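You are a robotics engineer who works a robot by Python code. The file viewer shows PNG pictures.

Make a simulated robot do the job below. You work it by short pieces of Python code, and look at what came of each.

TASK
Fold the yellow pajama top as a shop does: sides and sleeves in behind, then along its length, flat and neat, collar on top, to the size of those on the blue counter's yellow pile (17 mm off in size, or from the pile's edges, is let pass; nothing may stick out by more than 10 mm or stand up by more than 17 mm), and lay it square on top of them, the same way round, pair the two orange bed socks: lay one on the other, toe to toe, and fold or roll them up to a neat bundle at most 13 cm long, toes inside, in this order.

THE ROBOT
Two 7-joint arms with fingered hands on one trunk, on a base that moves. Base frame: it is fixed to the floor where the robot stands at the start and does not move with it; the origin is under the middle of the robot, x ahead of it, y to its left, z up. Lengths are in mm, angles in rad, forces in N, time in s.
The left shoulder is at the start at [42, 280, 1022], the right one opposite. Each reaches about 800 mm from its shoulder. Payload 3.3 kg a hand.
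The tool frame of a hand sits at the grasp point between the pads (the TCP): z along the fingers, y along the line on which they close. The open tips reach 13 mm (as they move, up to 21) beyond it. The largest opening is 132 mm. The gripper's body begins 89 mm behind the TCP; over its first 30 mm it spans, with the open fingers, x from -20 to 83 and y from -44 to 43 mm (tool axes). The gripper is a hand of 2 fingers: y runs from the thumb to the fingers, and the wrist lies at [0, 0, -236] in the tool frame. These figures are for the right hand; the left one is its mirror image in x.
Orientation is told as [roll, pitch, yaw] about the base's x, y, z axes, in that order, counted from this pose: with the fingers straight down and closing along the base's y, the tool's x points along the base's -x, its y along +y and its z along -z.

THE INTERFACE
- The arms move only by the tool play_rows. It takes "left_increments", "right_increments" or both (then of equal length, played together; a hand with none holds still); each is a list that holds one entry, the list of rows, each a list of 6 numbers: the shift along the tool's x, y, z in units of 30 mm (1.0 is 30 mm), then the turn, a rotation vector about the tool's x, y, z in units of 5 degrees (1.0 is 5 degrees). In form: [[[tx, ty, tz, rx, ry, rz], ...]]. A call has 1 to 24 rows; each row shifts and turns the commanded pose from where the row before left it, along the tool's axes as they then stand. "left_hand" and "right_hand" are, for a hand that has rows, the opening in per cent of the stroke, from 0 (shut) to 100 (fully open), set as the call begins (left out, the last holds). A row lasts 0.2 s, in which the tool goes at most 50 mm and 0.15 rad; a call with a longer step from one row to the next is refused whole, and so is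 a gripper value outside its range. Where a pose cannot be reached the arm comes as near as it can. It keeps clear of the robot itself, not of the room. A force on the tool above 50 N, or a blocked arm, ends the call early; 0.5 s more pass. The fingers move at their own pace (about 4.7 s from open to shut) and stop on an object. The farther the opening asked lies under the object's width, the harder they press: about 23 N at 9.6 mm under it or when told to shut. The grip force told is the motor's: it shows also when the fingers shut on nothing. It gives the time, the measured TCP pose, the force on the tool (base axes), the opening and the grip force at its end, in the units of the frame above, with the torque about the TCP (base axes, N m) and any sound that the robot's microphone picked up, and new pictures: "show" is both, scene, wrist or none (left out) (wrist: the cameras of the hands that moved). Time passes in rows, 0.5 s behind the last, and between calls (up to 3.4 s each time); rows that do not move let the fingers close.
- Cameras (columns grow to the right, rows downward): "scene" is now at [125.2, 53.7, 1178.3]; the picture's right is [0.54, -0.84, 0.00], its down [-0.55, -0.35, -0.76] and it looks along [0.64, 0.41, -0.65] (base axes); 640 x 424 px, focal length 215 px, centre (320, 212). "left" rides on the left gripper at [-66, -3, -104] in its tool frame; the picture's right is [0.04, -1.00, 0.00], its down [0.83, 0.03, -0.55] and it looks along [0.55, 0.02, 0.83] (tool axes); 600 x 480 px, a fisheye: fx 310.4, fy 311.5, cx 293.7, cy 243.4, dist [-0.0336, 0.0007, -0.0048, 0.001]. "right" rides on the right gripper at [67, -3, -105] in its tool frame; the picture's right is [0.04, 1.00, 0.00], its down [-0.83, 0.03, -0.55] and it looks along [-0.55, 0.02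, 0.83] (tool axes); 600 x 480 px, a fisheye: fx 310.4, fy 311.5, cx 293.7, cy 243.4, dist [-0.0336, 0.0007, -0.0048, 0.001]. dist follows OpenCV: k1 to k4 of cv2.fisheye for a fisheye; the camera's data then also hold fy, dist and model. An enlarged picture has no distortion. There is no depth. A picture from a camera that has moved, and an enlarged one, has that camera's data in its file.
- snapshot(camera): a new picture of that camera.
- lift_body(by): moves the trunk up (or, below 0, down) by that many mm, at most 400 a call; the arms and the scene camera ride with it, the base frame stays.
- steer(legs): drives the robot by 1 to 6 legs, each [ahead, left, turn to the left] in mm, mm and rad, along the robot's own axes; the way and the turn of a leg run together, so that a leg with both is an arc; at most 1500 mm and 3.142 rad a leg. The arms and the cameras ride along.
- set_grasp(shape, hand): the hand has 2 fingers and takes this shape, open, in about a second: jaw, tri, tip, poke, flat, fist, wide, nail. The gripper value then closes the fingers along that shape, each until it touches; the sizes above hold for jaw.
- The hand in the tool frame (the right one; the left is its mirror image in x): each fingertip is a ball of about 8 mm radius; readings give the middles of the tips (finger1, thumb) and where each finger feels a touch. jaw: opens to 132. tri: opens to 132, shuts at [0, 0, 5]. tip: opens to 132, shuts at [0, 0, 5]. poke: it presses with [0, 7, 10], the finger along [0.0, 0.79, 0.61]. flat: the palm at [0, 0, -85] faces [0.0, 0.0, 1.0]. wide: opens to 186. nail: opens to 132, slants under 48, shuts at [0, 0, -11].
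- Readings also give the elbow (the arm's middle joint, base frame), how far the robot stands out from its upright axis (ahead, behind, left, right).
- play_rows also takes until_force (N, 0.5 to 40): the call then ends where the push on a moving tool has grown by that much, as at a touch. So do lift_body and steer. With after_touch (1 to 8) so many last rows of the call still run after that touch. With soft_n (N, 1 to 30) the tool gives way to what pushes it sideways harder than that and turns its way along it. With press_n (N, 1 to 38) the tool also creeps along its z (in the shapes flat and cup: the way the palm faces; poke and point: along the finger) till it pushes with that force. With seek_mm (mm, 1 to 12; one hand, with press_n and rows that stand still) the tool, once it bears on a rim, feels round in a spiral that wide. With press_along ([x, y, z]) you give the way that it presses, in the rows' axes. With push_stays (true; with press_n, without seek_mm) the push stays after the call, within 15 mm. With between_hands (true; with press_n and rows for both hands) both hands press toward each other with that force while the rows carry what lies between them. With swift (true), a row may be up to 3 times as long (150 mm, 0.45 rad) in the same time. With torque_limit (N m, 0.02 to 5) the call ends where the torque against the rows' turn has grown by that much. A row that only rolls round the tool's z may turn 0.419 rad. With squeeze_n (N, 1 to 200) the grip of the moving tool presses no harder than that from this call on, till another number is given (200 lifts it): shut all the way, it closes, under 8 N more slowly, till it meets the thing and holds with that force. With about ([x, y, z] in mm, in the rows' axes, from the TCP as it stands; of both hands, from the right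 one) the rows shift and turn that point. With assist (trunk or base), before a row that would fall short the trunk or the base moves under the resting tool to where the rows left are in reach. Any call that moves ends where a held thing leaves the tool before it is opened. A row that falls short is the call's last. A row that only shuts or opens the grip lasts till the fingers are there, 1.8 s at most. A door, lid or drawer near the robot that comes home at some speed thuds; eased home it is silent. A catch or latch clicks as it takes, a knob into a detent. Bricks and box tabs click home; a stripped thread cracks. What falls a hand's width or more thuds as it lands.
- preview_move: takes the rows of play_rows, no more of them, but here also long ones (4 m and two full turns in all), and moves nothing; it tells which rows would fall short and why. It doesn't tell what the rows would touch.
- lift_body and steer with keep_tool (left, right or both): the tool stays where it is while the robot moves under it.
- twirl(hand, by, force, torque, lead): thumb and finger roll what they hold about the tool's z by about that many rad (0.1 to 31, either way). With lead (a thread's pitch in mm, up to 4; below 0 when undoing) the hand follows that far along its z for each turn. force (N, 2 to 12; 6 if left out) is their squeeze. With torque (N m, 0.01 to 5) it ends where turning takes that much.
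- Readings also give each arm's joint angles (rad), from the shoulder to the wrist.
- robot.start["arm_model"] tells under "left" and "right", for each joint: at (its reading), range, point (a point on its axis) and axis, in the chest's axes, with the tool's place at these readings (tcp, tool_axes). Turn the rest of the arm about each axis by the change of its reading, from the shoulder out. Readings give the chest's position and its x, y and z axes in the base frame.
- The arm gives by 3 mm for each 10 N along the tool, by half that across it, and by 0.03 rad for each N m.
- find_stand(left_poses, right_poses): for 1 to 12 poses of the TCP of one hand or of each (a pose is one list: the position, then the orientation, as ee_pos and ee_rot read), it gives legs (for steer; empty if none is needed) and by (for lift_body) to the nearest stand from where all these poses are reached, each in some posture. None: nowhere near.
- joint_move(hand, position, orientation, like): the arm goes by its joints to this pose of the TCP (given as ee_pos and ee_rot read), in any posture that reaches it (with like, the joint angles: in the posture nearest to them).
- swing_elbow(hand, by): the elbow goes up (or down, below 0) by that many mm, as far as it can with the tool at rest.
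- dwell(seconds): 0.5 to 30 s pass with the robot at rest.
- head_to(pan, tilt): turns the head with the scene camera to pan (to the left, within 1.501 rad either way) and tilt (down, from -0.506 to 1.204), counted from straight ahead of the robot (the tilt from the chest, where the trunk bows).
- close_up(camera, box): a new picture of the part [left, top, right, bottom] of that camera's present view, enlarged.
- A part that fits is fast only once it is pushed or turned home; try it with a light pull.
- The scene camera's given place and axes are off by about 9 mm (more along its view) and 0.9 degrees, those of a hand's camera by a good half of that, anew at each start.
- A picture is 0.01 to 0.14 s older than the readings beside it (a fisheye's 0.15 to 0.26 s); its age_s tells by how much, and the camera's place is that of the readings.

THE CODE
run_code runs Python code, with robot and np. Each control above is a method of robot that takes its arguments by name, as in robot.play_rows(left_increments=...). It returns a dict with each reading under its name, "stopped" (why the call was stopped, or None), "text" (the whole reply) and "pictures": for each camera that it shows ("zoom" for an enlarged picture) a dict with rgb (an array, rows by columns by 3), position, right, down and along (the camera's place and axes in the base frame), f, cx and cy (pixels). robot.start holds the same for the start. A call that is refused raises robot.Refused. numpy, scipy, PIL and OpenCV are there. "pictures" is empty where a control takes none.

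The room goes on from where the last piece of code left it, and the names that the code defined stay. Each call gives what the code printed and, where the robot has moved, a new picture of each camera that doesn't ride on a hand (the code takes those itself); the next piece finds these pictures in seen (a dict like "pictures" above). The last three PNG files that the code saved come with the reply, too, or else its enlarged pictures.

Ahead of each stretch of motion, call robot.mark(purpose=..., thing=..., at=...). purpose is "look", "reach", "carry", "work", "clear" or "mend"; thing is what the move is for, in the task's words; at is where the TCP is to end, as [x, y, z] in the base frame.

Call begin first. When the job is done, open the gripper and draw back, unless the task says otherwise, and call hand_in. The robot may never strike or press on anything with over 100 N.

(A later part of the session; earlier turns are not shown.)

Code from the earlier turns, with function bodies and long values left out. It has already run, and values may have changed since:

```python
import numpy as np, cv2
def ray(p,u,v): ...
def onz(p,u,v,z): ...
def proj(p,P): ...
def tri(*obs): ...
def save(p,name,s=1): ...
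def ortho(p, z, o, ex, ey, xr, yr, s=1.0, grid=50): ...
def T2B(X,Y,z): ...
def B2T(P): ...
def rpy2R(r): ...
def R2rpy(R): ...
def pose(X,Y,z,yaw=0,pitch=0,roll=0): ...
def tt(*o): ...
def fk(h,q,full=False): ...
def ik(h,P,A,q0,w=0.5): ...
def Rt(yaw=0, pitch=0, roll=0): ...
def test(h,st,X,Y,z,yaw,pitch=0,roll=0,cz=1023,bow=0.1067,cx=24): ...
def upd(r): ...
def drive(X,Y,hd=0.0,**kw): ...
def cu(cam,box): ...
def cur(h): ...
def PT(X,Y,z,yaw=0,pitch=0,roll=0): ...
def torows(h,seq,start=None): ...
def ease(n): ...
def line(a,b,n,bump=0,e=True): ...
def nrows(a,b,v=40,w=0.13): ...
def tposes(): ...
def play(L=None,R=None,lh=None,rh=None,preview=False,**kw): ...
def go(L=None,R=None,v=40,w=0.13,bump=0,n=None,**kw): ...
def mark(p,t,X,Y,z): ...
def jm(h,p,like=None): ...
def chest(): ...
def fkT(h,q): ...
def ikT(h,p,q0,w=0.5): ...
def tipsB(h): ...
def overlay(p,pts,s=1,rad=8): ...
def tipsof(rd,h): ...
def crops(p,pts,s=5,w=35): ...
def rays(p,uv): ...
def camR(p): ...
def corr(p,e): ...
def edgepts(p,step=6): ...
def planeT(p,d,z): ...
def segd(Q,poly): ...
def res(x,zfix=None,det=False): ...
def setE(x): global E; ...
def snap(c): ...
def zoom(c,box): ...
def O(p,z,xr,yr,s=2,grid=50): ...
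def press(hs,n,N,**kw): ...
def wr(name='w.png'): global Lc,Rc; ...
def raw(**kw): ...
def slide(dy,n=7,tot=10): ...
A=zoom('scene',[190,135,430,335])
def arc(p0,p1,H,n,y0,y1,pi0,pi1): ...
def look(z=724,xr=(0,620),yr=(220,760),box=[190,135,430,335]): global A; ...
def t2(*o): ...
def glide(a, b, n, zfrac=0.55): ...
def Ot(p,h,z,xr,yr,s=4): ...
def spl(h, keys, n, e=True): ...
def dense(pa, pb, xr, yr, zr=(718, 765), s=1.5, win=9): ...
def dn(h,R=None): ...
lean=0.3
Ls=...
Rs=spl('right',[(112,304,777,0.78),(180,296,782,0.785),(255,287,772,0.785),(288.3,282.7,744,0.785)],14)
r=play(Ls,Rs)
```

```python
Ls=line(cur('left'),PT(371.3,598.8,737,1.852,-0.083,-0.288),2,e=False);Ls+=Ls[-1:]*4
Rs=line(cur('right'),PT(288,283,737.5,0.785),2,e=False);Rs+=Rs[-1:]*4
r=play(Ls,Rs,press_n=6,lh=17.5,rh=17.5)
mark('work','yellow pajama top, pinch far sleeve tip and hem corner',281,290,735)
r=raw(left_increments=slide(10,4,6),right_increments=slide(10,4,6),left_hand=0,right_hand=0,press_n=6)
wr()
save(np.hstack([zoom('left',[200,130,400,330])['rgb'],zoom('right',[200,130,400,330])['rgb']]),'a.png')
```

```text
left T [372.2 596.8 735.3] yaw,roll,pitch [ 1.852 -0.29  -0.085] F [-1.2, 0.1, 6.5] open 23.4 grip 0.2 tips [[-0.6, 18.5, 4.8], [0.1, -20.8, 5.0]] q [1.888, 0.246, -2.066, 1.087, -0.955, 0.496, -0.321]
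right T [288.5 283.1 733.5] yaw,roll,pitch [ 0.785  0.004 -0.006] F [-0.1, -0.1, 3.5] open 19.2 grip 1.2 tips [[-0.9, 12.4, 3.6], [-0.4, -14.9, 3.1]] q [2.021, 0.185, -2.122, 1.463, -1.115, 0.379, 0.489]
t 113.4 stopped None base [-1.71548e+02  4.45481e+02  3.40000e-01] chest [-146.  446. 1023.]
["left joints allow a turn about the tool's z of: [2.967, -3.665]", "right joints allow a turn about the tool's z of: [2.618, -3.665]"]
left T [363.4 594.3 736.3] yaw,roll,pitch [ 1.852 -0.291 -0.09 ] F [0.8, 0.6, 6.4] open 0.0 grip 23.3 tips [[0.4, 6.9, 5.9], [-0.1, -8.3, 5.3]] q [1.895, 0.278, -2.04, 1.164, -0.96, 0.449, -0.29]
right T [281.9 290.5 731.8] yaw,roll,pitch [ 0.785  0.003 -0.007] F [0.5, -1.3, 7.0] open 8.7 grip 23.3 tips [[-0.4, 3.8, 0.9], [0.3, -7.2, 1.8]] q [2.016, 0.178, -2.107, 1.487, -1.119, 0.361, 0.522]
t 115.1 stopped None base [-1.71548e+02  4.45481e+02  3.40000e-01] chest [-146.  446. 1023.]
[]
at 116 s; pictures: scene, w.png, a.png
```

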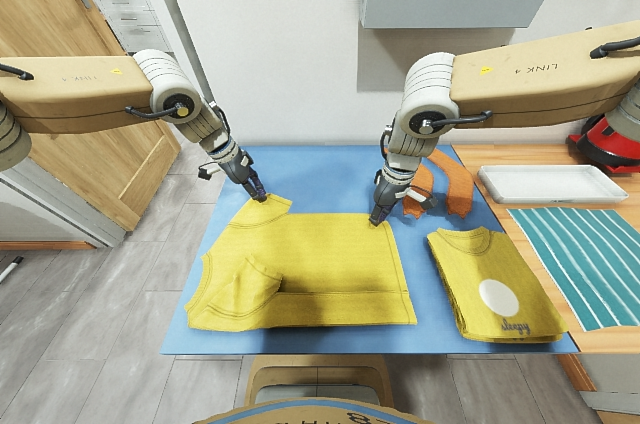

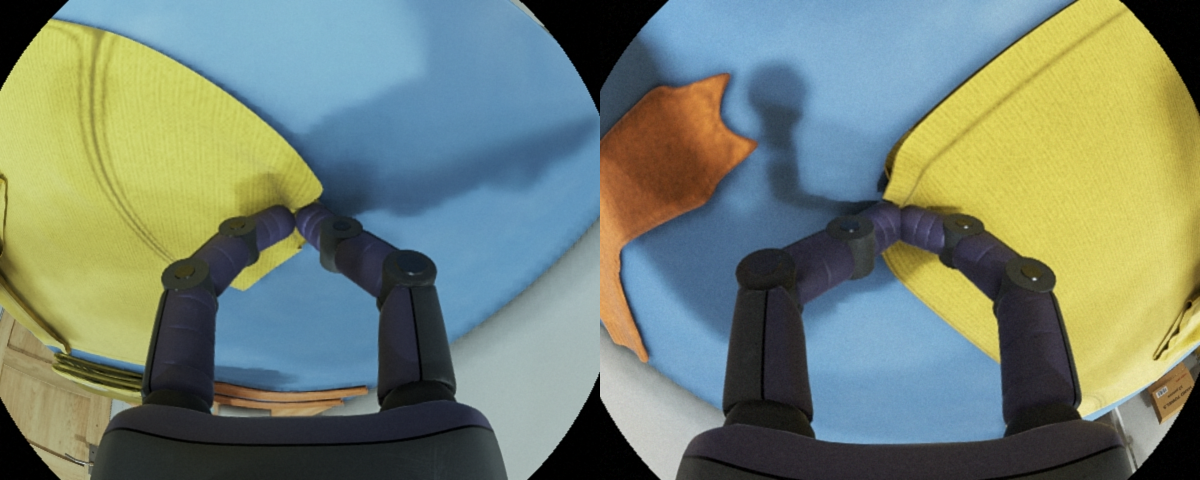

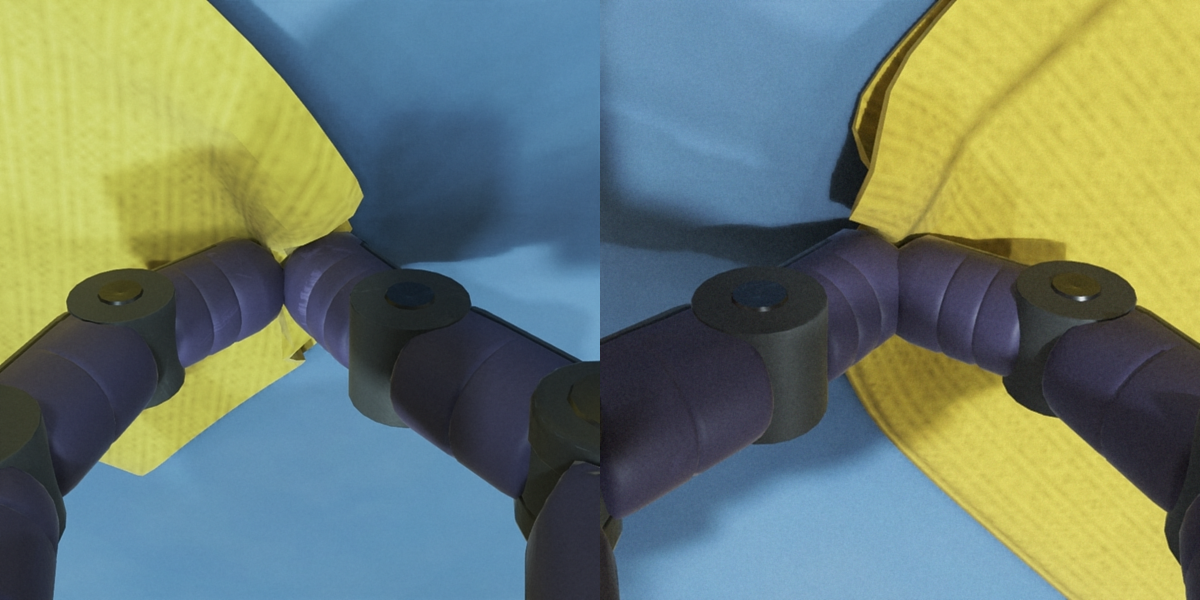

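```python
mark('work','yellow pajama top, fold far side and sleeve in',196,290,748)
Ls=line(cur('left'),PT(355,594,757,1.83,-0.08,-0.27),4);Rs=line(cur('right'),PT(277,291,750,0.85),4)
r=play(Ls,Rs);look()
save(np.hstack([zoom('left',[200,130,400,330])['rgb'],zoom('right',[200,130,400,330])['rgb']]),'a.png')
```

```text
left T [353.3 594.  753.4] yaw,roll,pitch [ 1.83  -0.27  -0.073] F [-0.4, 0.1, -0.1] open 0.0 grip 10.0 tips [[-0.2, 8.2, 5.6], [-0.1, -8.3, 5.3]] q [1.943, 0.281, -2.028, 1.216, -1.009, 0.461, -0.279]
right T [276.  290.5 747.1] yaw,roll,pitch [0.85  0.001 0.002] F [-0.1, -0.1, -0.5] open 0.0 grip 3.4 tips [[1.0, 6.6, 5.2], [0.6, -8.0, 4.6]] q [2.056, 0.187, -2.094, 1.522, -1.136, 0.393, 0.475]
t 116.7 stopped stopped in row 4 (right hand): the held thing left the tool; the commanded pose is now the measured one base [-1.71515e+02  4.45576e+02  3.40000e-01] chest [-145.  446. 1023.]
["left joints allow a turn about the tool's z of: [2.967, -3.491]", "right joints allow a turn about the tool's z of: [2.618, -3.665]", 'stopped in row 4 (right hand): the held thing left the tool; the commanded pose is now the measured one']
at 117 s; pictures: scene, o1.png, w.png, a.png
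```

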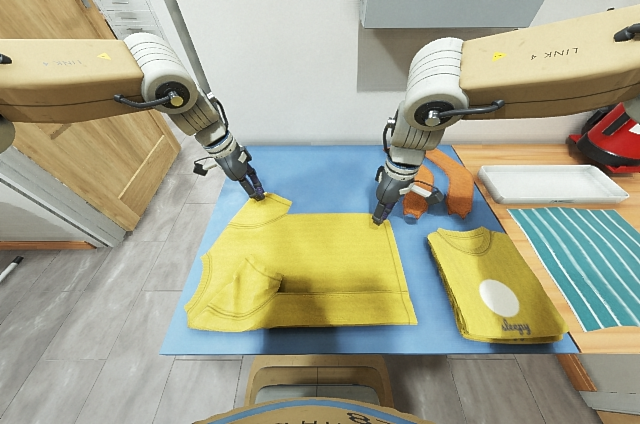

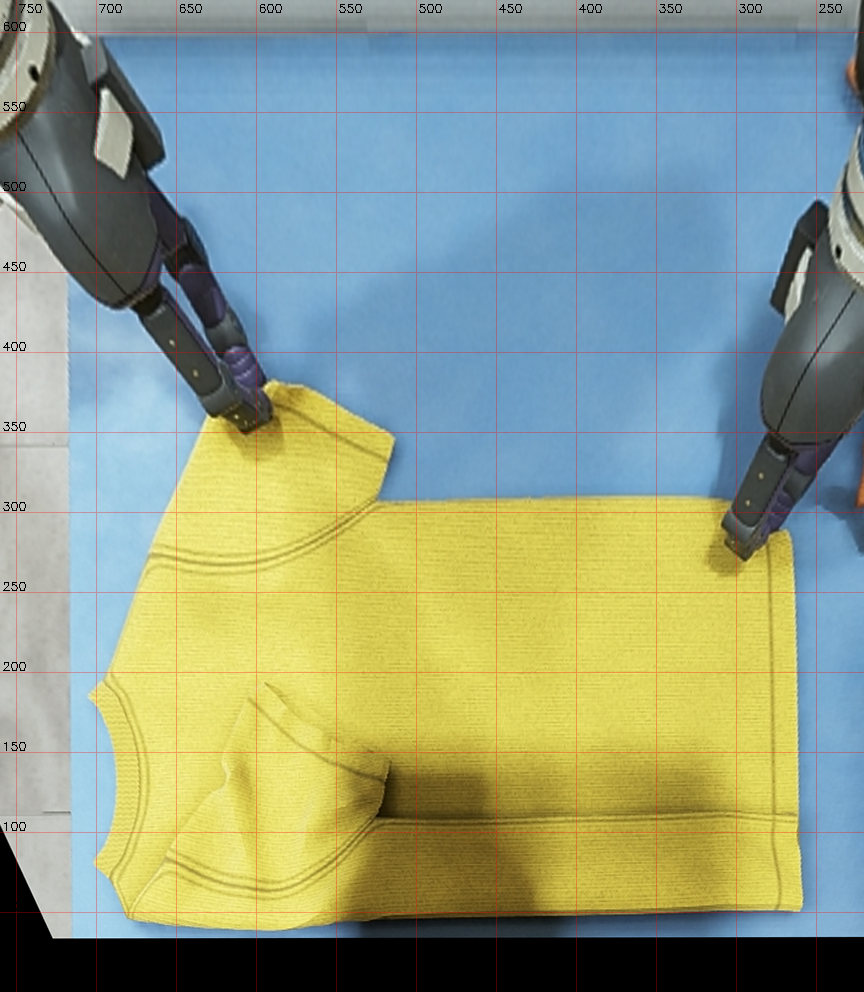

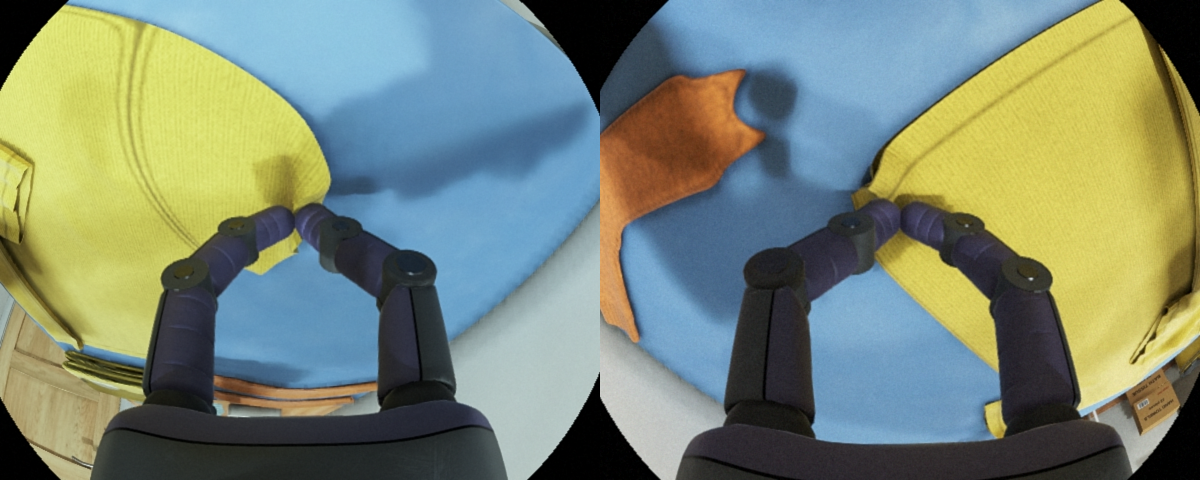

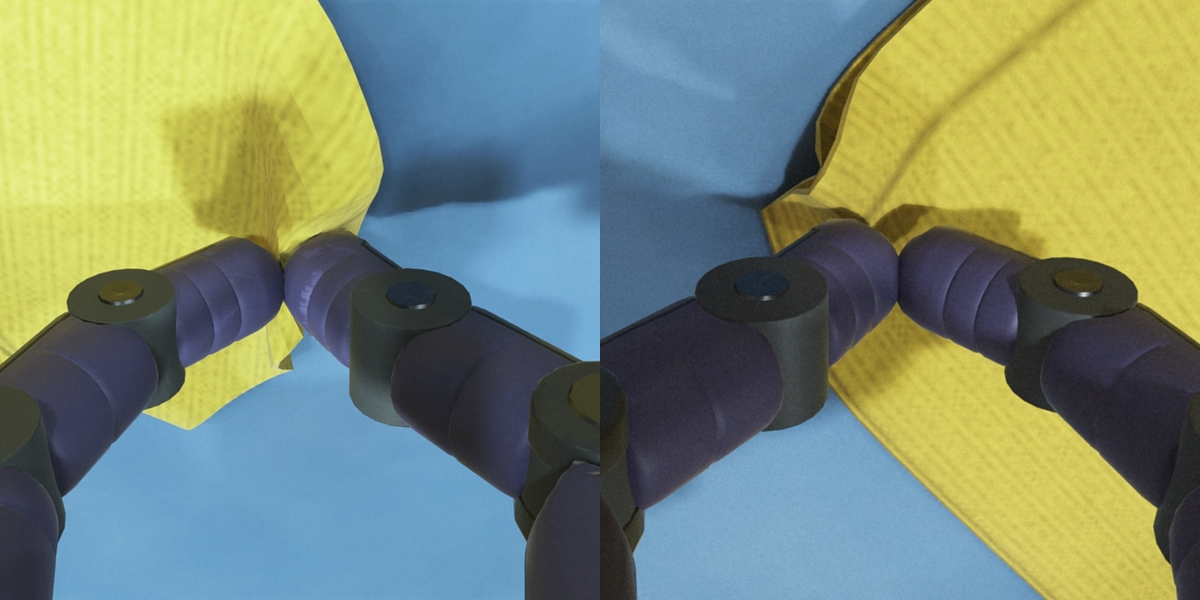

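```python
mark('mend','yellow pajama top, pinch the far hem corner again',284,286,735)
Rs=line(cur('right'),PT(284,286,749,0.785),3);Rs+=Rs[-1:]*2
r=play([cur('left')]*5,Rs,rh=20,lh=0);wr()
Hs=zoom('scene',[350,190,420,240])
save(np.hstack([Ot(Lc,'left',735,(290,430),(520,660)),Ot(Rc,'right',724,(210,350),(220,360))]),'c.png')
save(np.hstack([zoom('left',[200,130,400,330])['rgb'],zoom('right',[200,130,400,330])['rgb']]),'a.png');save(Hs,'b.png')
```

```text
left T [353.4 594.2 753.2] yaw,roll,pitch [ 1.83  -0.27  -0.073] F [-0.2, 0.2, -0.2] open 0.0 grip 10.7 tips [[-0.2, 8.2, 5.6], [-0.1, -8.3, 5.3]] q [1.943, 0.281, -2.028, 1.215, -1.009, 0.461, -0.279]
right T [284.2 285.8 749.2] yaw,roll,pitch [0.789 0.001 0.004] F [-0.3, -0.5, -0.5] open 25.8 grip 0.1 tips [[-0.6, 21.3, 5.3], [0.1, -21.7, 5.1]] q [2.053, 0.185, -2.098, 1.473, -1.15, 0.412, 0.49]
t 118.3 stopped None base [-1.71548e+02  4.45481e+02  3.40000e-01] chest [-145.  446. 1023.]
["left joints allow a turn about the tool's z of: [2.967, -3.491]", "right joints allow a turn about the tool's z of: [2.618, -3.665]"]
at 118 s; pictures: scene, c.png, a.png, b.png
```

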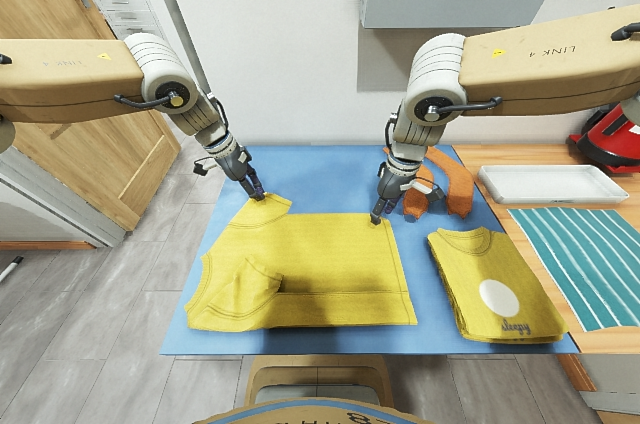

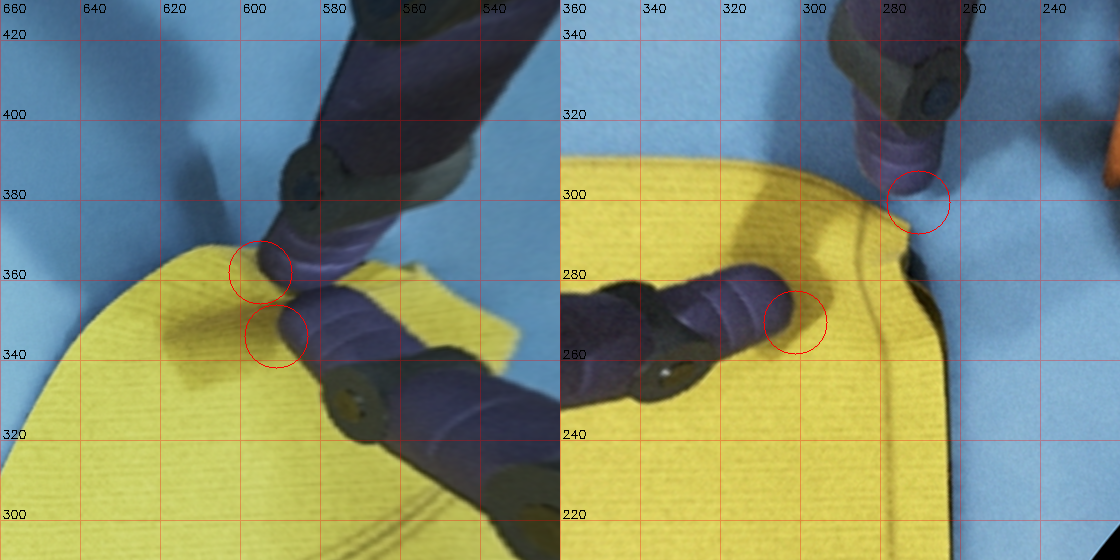

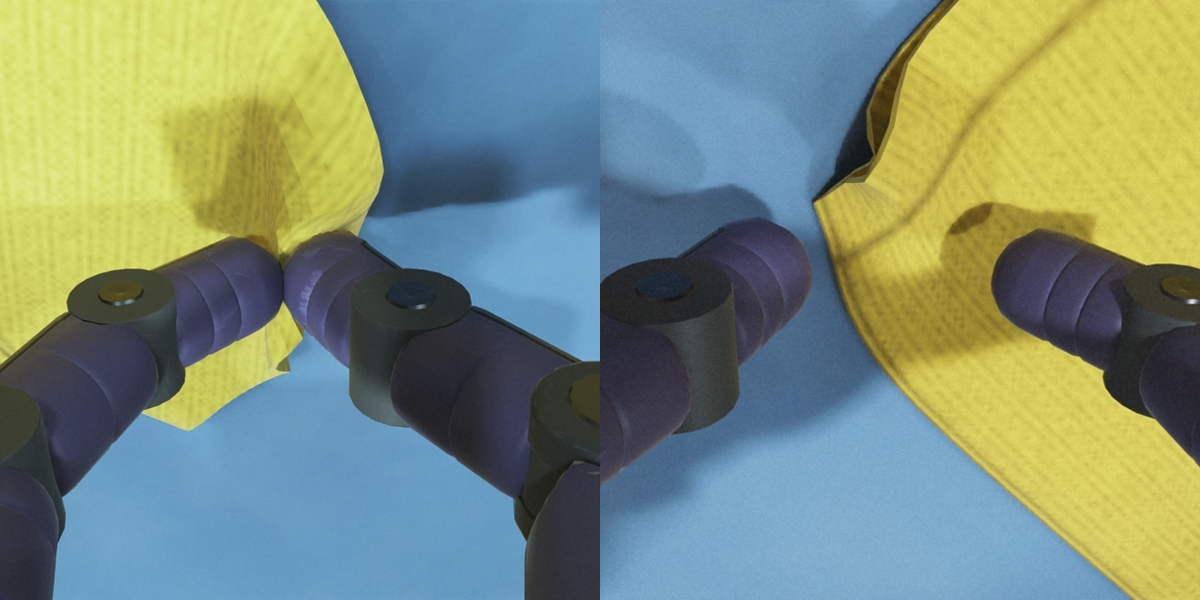

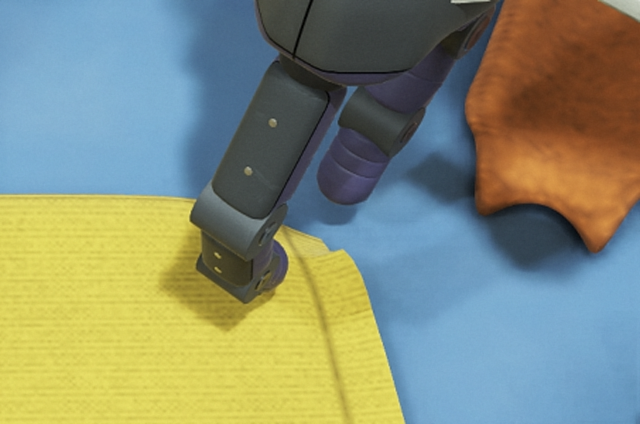

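```python
Rs=line(cur('right'),PT(292.5,280,737.5,0.785),3);Rs+=Rs[-1:]*4
r=play(None,Rs,press_n=5)
r=raw(right_increments=slide(12,5,7),right_hand=0,press_n=5)
Ls=[cur('left')]*4;Rs=line(cur('right'),PT(279,289,750,0.85),4)
r=play(None,Rs);wr()
save(np.hstack([zoom('left',[200,130,400,330])['rgb'],zoom('right',[200,130,400,330])['rgb']]),'a.png')
```

```text
left T [353.3 594.3 753. ] yaw,roll,pitch [ 1.83  -0.27  -0.073] F [-0.6, 0.3, 0.0] open 0.0 grip 10.2 tips [[-0.2, 8.2, 5.6], [-0.1, -8.3, 5.3]] q [1.941, 0.281, -2.03, 1.213, -1.009, 0.463, -0.281]
right T [292.6 280.4 735.1] yaw,roll,pitch [0.78  0.004 0.001] F [-1.4, -0.5, 5.0] open 27.3 grip 0.0 tips [[-0.6, 21.3, 5.3], [0.3, -22.1, 4.4]] q [2.016, 0.183, -2.121, 1.428, -1.131, 0.396, 0.463]
t 120.2 stopped None base [-1.71548e+02  4.45481e+02  3.40000e-01] chest [-146.  446. 1023.]
["right joints allow a turn about the tool's z of: [2.618, -3.665]"]
left T [353.3 594.1 753. ] yaw,roll,pitch [ 1.83  -0.27  -0.073] F [-0.4, 0.2, 0.0] open 0.0 grip 11.0 tips [[-0.2, 8.2, 5.6], [-0.1, -8.3, 5.3]] q [1.943, 0.281, -2.03, 1.213, -1.009, 0.461, -0.281]
right T [285.  288.4 735.2] yaw,roll,pitch [ 0.778 -0.    -0.003] F [0.5, -1.1, 5.3] open 0.0 grip 23.2 tips [[-0.5, 8.9, 4.9], [-0.4, -6.4, 6.1]] q [2.016, 0.178, -2.1, 1.466, -1.138, 0.375, 0.504]
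t 122.1 stopped None base [-1.71548e+02  4.45481e+02  3.40000e-01] chest [-146.  446. 1023.]
[]
left T [353.4 594.3 753.3] yaw,roll,pitch [ 1.83  -0.27  -0.073] F [-0.5, 0.1, 0.1] open 0.0 grip 10.6 tips [[-0.2, 8.2, 5.6], [-0.1, -8.3, 5.3]] q [1.943, 0.281, -2.028, 1.215, -1.009, 0.461, -0.279]
right T [278.2 289.5 748.7] yaw,roll,pitch [ 0.853  0.002 -0.001] F [-0.2, -0.3, -0.4] open 0.0 grip 23.2 tips [[-0.5, 8.9, 4.9], [-0.4, -6.4, 6.1]] q [2.054, 0.188, -2.086, 1.513, -1.148, 0.391, 0.461]
t 123.2 stopped None base [-1.71515e+02  4.45576e+02  3.40000e-01] chest [-145.  446. 1023.]
["right joints allow a turn about the tool's z of: [2.618, -3.665]"]
at 123 s; pictures: scene, w.png, a.png
```

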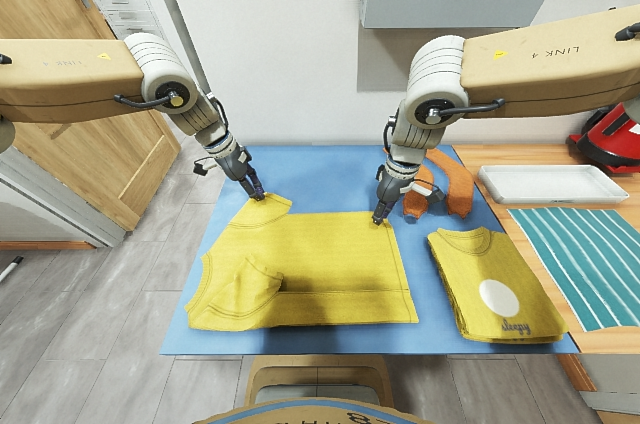

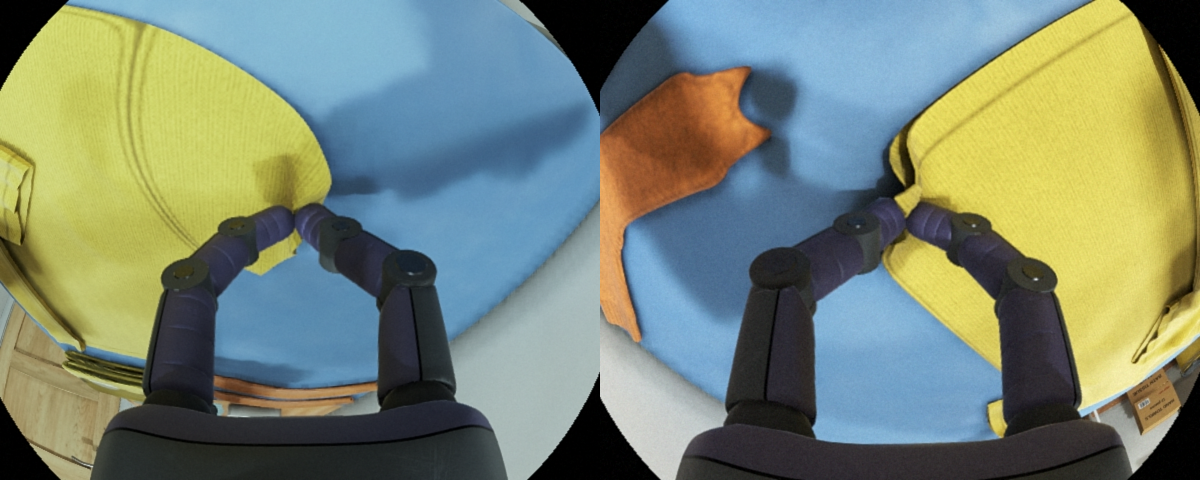

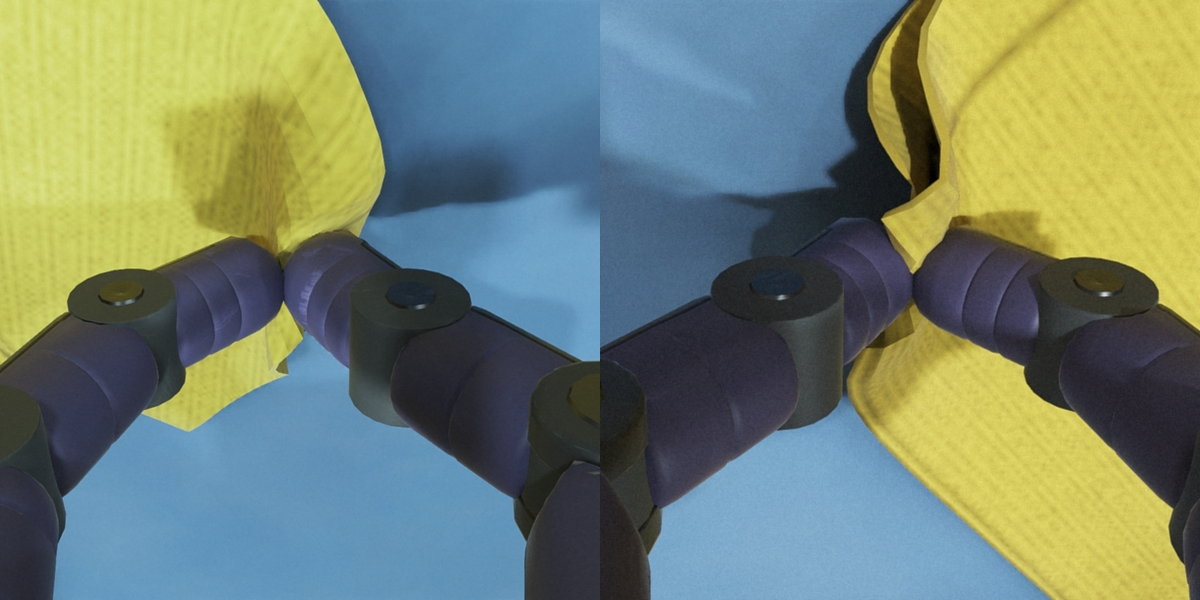

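```python
def ymask(im):
    hsv=cv2.cvtColor(im,cv2.COLOR_RGB2HSV);return (hsv[...,0]>19)&(hsv[...,0]<40)&(hsv[...,1]>90)&(hsv[...,2]>35)
def extents(p,z,Ys,xr=(0,450)):
    im=O(p,z,xr,(220,760),2,0);m=ymask(im)
    for Y in Ys:
        c=int((760-Y)*2);r_=np.nonzero(m[:,c])[0]
        if len(r_):print('Y',Y,'X',xr[1]-r_.max()/2,xr[1]-r_.min()/2,'w',(r_.max()-r_.min())/2)
def look2(z=724):
    global A
    A=zoom('scene',[165,170,435,350]);save(O(A,z,(0,420),(220,760),1.9),'o1.png')
look2();extents(A,724,[270,330,400,450,500,560,600,640,675])
```

```text
Y 270 X 55.0 290.0 w 235.0
Y 330 X 53.5 313.5 w 260.0
Y 400 X 51.0 310.5 w 259.5
Y 450 X 50.0 308.5 w 258.5
Y 500 X 48.0 306.5 w 258.5
Y 560 X 43.5 373.0 w 329.5
Y 600 X 41.0 357.0 w 316.0
Y 640 X 42.5 333.5 w 291.0
Y 675 X 46.0 430.5 w 384.5
at 123 s; pictures: o1.png
```

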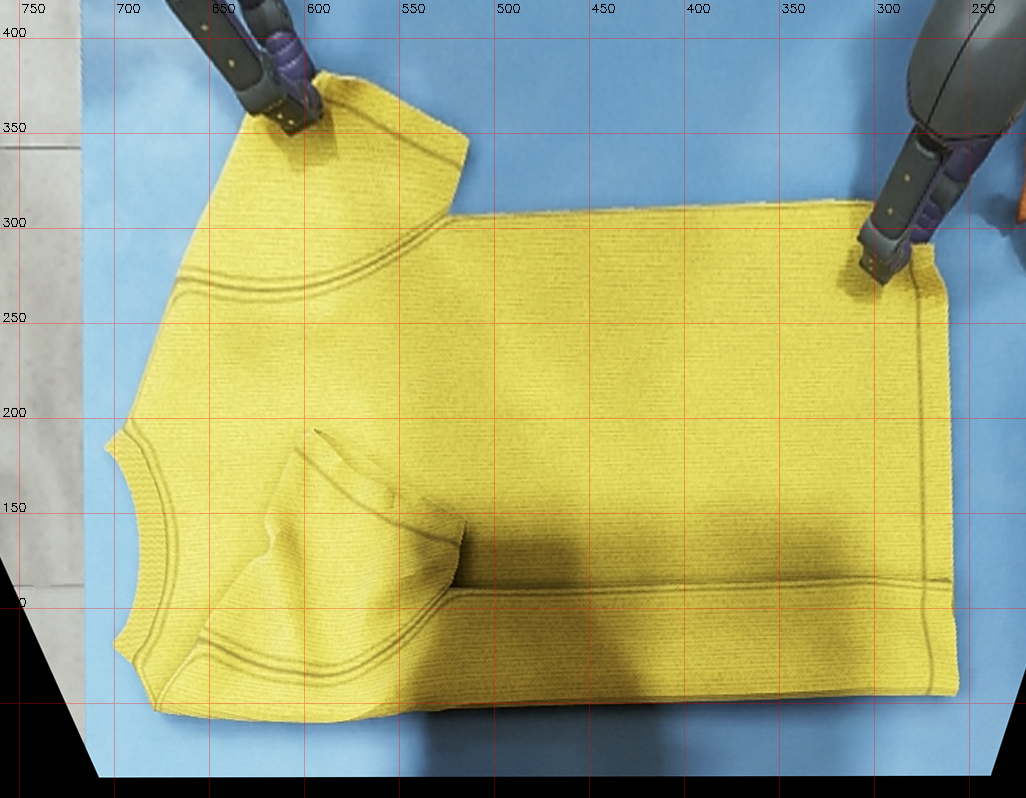

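```python
mark('work','yellow pajama top, fold far side and sleeve in',205,290,749)
for pe in(-0.25,-0.18,-0.1):
    Ls=spl('left',[(325,594,795,1.75,-0.08,-0.22),(276,594,828,1.66,-0.1,-0.15),(222,594,836,1.55,-0.13,-0.06),(163,593,811,1.43,pe*0.8,0.02),(114,593,763,1.33,pe,0.08)],18)
    Rs=spl('right',[(266,289,759,1.1,-0.06,0.05),(251,289,765,1.42,-0.14,0.12),(235,289,766,1.75,-0.22,0.2),(219,289,760,2.08,-0.31,0.3),(206,289,749,2.38,-0.39,0.39)],18)
    r=play(Ls,Rs,preview=True)
    if 'short' not in r['text']:break
print(pe)
if 'short' not in r['text']:
    r=play(Ls,Rs);look2();wr();extents(A,724,[270,330,400,450,500,560,600,640,675])
```

```text
every row is in reach
left fingertips at the last pose, as now bent (base frame): [[320.0, 626.0, 756.0], [335.0, 627.0, 759.0]]
right fingertips at the last pose, as now bent (base frame): [[512.0, 363.0, 739.0], [517.0, 377.0, 747.0]]
-0.25
left T [114.2 593.1 763.3] yaw,roll,pitch [ 1.326  0.079 -0.247] F [0.4, -0.3, 0.1] open 0.0 grip 10.2 tips [[-0.2, 8.2, 5.6], [-0.1, -8.3, 5.3]] q [2.227, 0.052, -1.888, 2.475, -1.204, 0.017, 0.55]
right T [205.5 289.  748.2] yaw,roll,pitch [ 2.377  0.391 -0.391] F [-0.1, -0.4, 0.1] open 0.0 grip 22.8 tips [[-0.5, 8.9, 4.9], [-0.2, -5.7, 4.5]] q [2.091, 0.716, -2.183, 2.379, -0.698, -0.374, -0.976]
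t 127.9 stopped None base [-1.71548e+02  4.45481e+02  3.40000e-01] chest [-147.  445. 1024.]
["left joints allow a turn about the tool's z of: [3.491, -2.443]", "right joints allow a turn about the tool's z of: [3.84, -1.92]"]
Y 270 X 56.0 233.5 w 177.5
Y 330 X 54.0 246.5 w 192.5
Y 400 X 51.0 243.0 w 192.0
Y 450 X 49.5 240.0 w 190.5
Y 500 X 48.5 238.0 w 189.5
Y 560 X 43.0 237.5 w 194.5
Y 600 X 40.0 239.0 w 199.0
Y 640 X 42.5 239.5 w 197.0
Y 675 X 46.0 240.0 w 194.0
at 128 s; pictures: scene, o1.png, w.png
```

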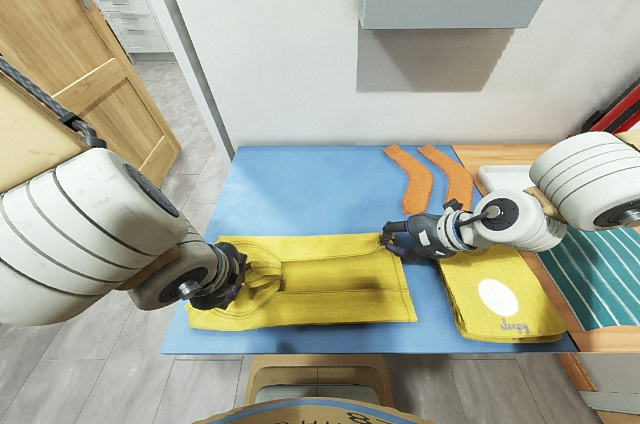

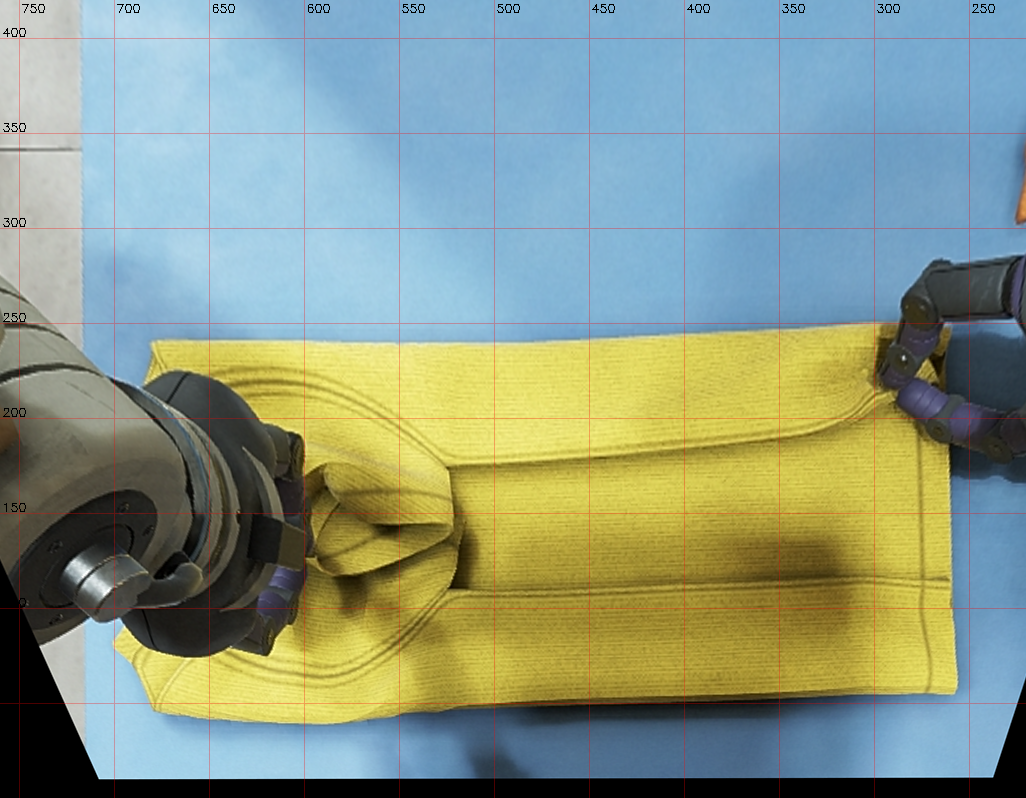

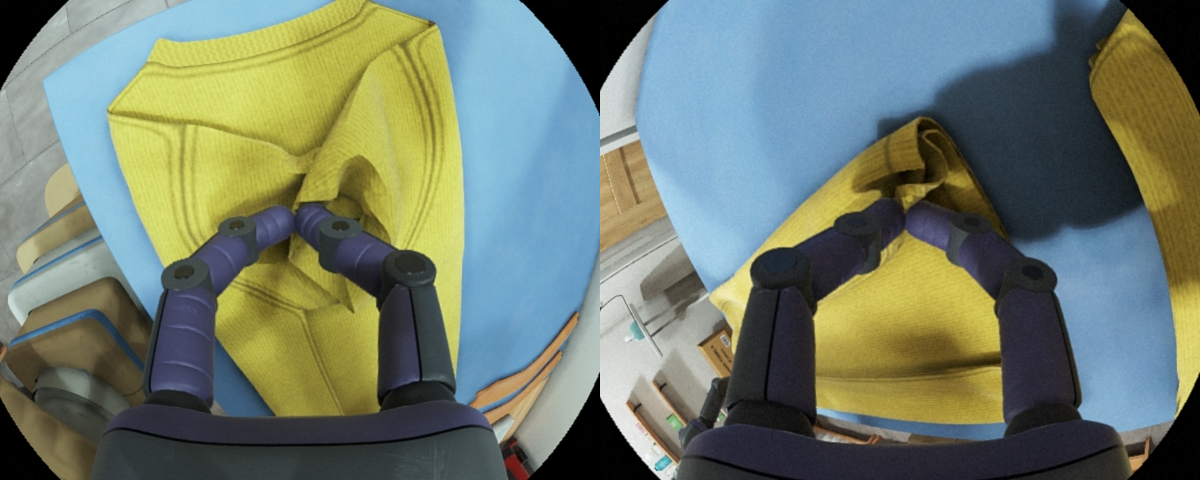

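```python
Ls=line(cur('left'),PT(89,586,757,1.33,-0.1,0.1),6);Rs=line(cur('right'),PT(188,289,748,2.38,-0.39,0.39),6)
r=play(Ls,Rs,preview=True)
if 'short' not in r['text']:
    r=play(Ls,Rs);look2();wr();extents(A,724,[270,330,400,450,500,560,600,640,675])
    save(O(Lc,728,(20,260),(480,720),3,20),'c.png')
```

```text
every row is in reach
left fingertips at the last pose, as now bent (base frame): [[297.0, 610.0, 750.0], [313.0, 612.0, 751.0]]
right fingertips at the last pose, as now bent (base frame): [[495.0, 357.0, 739.0], [500.0, 369.0, 747.0]]
left T [ 89.3 586.  756.9] yaw,roll,pitch [ 1.33   0.102 -0.106] F [0.6, -0.2, 0.2] open 0.0 grip 10.5 tips [[-0.2, 8.2, 5.6], [-0.1, -8.3, 5.3]] q [2.187, 0.059, -1.869, 2.409, -1.169, 0.147, 0.487]
right T [188.4 287.9 748.2] yaw,roll,pitch [ 2.39   0.387 -0.387] F [0.0, -0.1, 0.1] open 0.0 grip 22.9 tips [[-0.5, 8.9, 4.9], [-0.2, -5.7, 4.5]] q [2.098, 0.714, -2.185, 2.447, -0.723, -0.414, -0.932]
t 130.3 stopped None base [-1.71548e+02  4.45481e+02  3.40000e-01] chest [-147.  445. 1024.]
["left joints allow a turn about the tool's z of: [3.491, -2.443]", "right joints allow a turn about the tool's z of: [3.84, -2.094]"]
Y 270 X 56.0 213.5 w 157.5
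Y 330 X 54.0 238.5 w 184.5
Y 400 X 51.0 234.0 w 183.0
Y 450 X 49.5 231.0 w 181.5
Y 500 X 48.0 228.0 w 180.0
Y 560 X 42.5 227.0 w 184.5
Y 600 X 39.5 227.0 w 187.5
Y 640 X 41.5 226.0 w 184.5
Y 675 X 45.5 130.0 w 84.5
at 131 s; pictures: scene, o1.png, w.png, c.png
```

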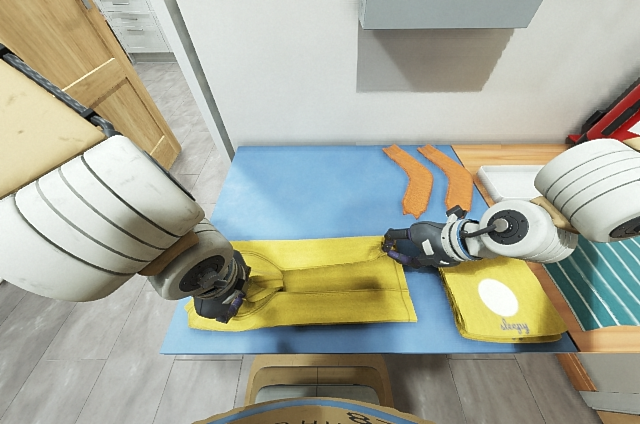

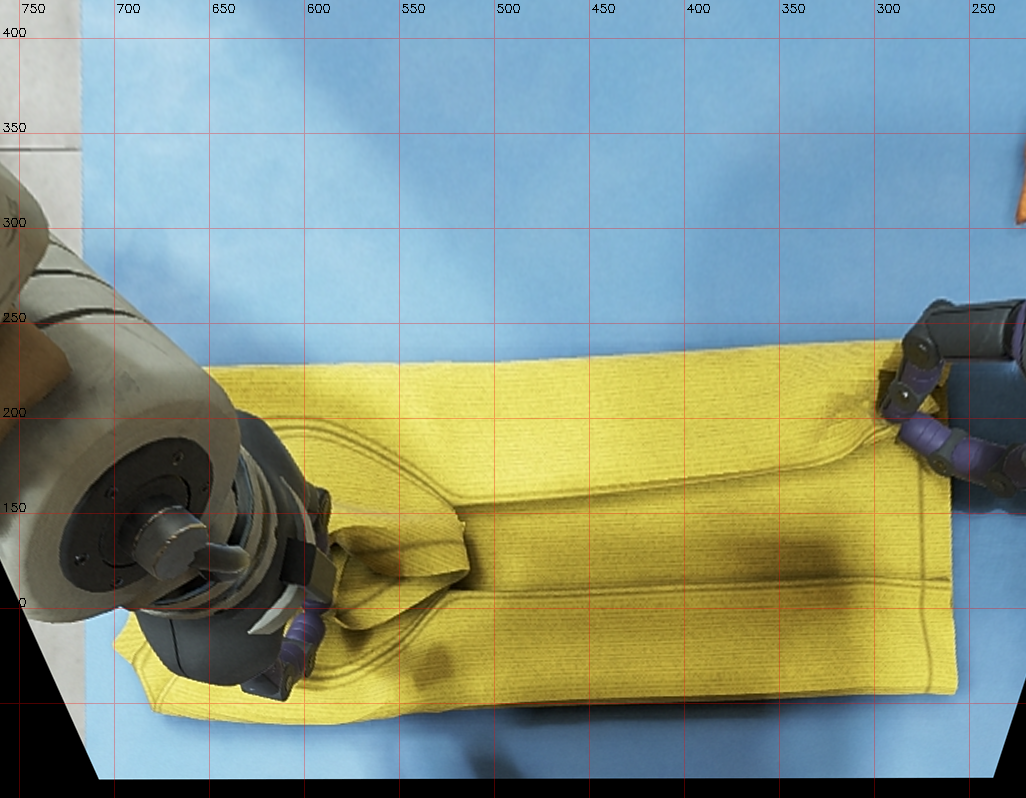

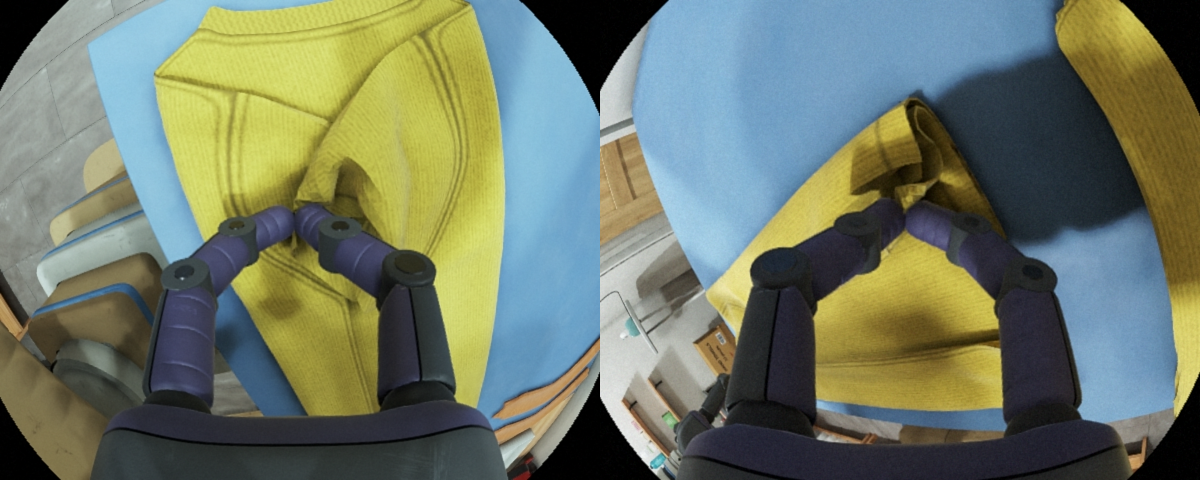

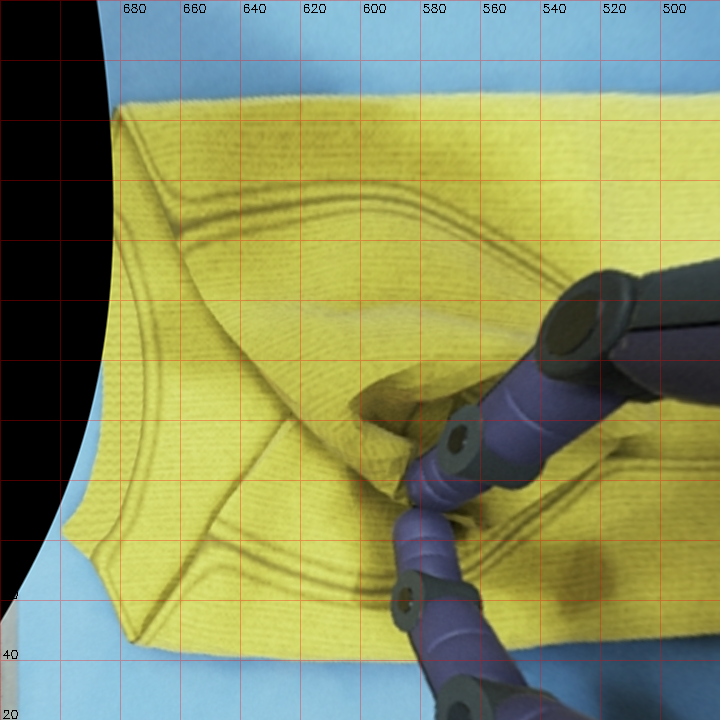

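```python
mark('clear','yellow pajama top, let go and lay the tips down',135,240,785)
Ls=spl('left',[(84,587,750,1.33,-0.04,0.1,3),(70,590,746.5,1.33,0.04,0.1,6),(52,594,746.5,1.33,0.12,0.1,9),(44,596,756,1.35,0.18,0.1,11),(58,598,785,1.4,0.16,0.08,14)],14,e=False)
Rs=spl('right',[(184,285,744,2.38,-0.25,0.25,3),(172,274,740.5,2.38,-0.08,0.08,6),(152,256,739.5,2.38,0,0,9),(138,243,748,2.38,0,0,11),(135,243,785,2.3,0,0,14)],14,e=False)
r=play(Ls,Rs,preview=True)
if 'short' not in r['text']:
    r=play(Ls,Rs,lh=12,rh=12);look2();wr();save(O(Lc,728,(20,260),(480,720),3,20),'c.png')
```

```text
every row is in reach
left fingertips at the last pose, as now bent (base frame): [[263.0, 610.0, 781.0], [278.0, 613.0, 778.0]]
right fingertips at the last pose, as now bent (base frame): [[457.0, 294.0, 780.0], [464.0, 307.0, 780.0]]
left T [ 57.7 598.6 785.5] yaw,roll,pitch [1.4   0.077 0.165] F [0.4, 0.0, 0.3] open 15.9 grip 0.1 tips [[0.1, 16.6, 5.2], [-0.1, -17.4, 5.3]] q [2.203, 0.248, -1.831, 2.349, -1.107, 0.459, 0.354]
right T [134.3 244.3 785.5] yaw,roll,pitch [ 2.295  0.006 -0.004] F [-0.4, -0.4, -0.8] open 15.9 grip 0.1 tips [[-0.3, 15.8, 5.3], [-0.1, -16.1, 5.1]] q [2.353, 0.45, -2.103, 2.33, -1.011, 0.297, -0.49]
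t 133.7 stopped None base [-1.71548e+02  4.45481e+02  3.40000e-01] chest [-147.  446. 1024.]
["left joints allow a turn about the tool's z of: [3.316, -2.618]", "right joints allow a turn about the tool's z of: [3.491, -2.443]"]
at 134 s; pictures: scene, o1.png, w.png, c.png
```

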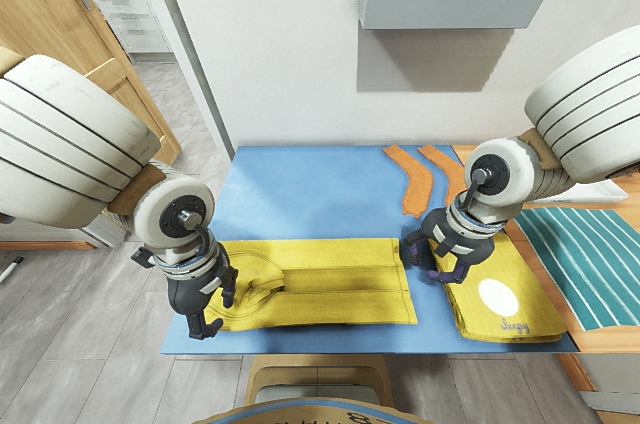

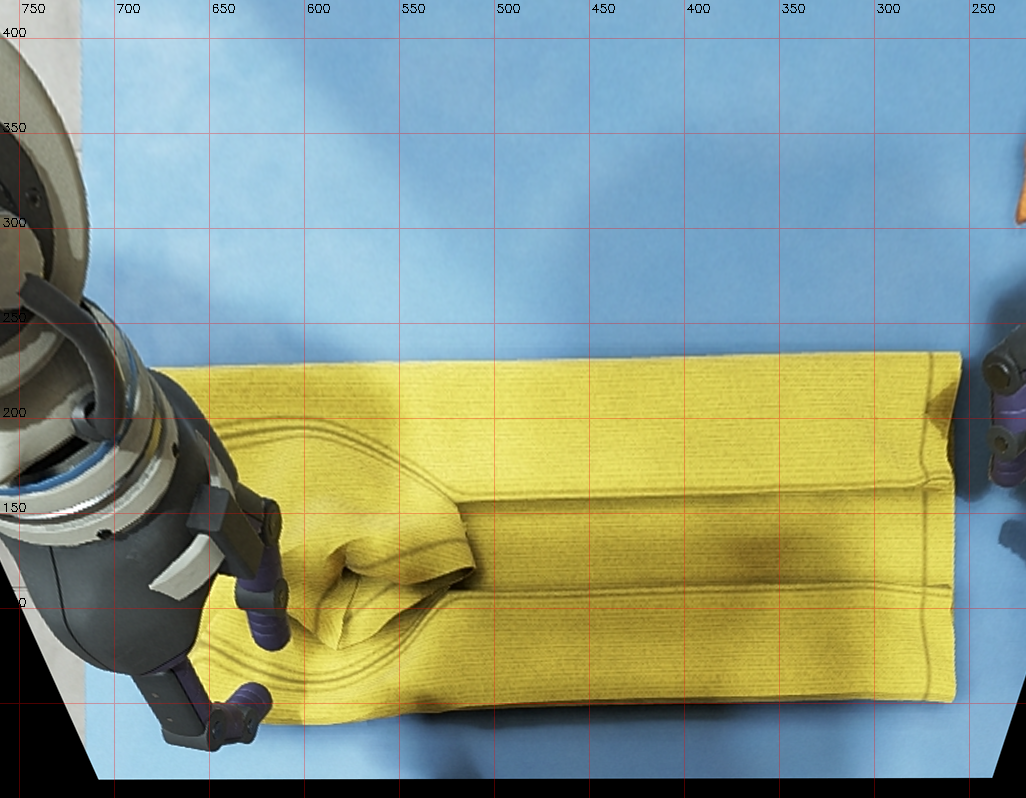

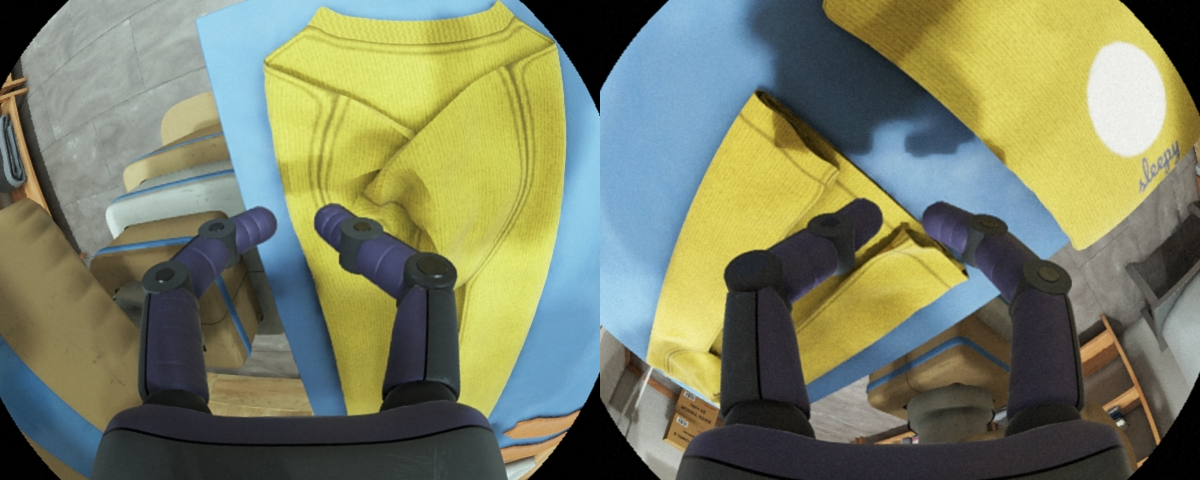

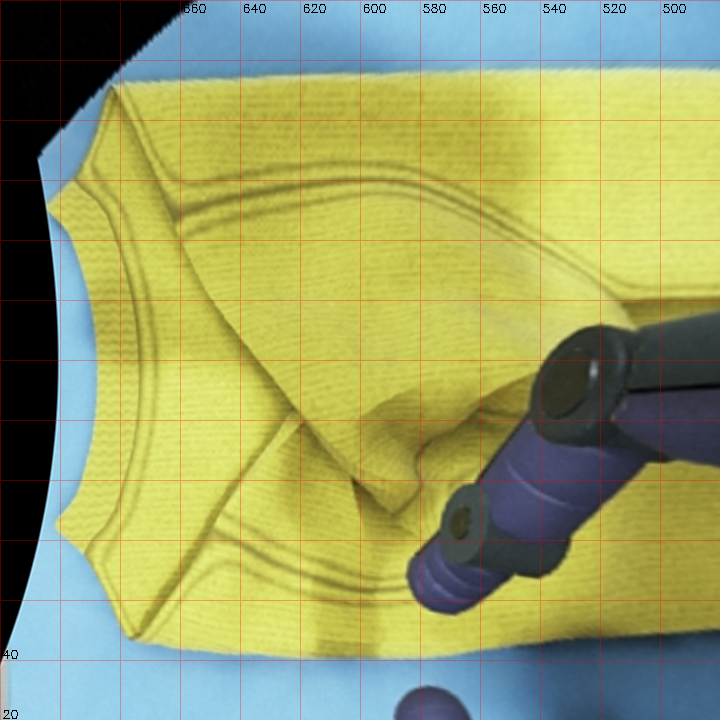

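```python
Hs=zoom('scene',[215,245,305,325]);save(Hs,'a.png',1.5)
Hr=zoom('right',[30,290,170,440]);save(Hr,'b.png',1.4)
Hl=zoom('left',[330,110,500,300]);save(Hl,'c.png',1.4)
```

```text
at 134 s; pictures: a.png, b.png, c.png
```

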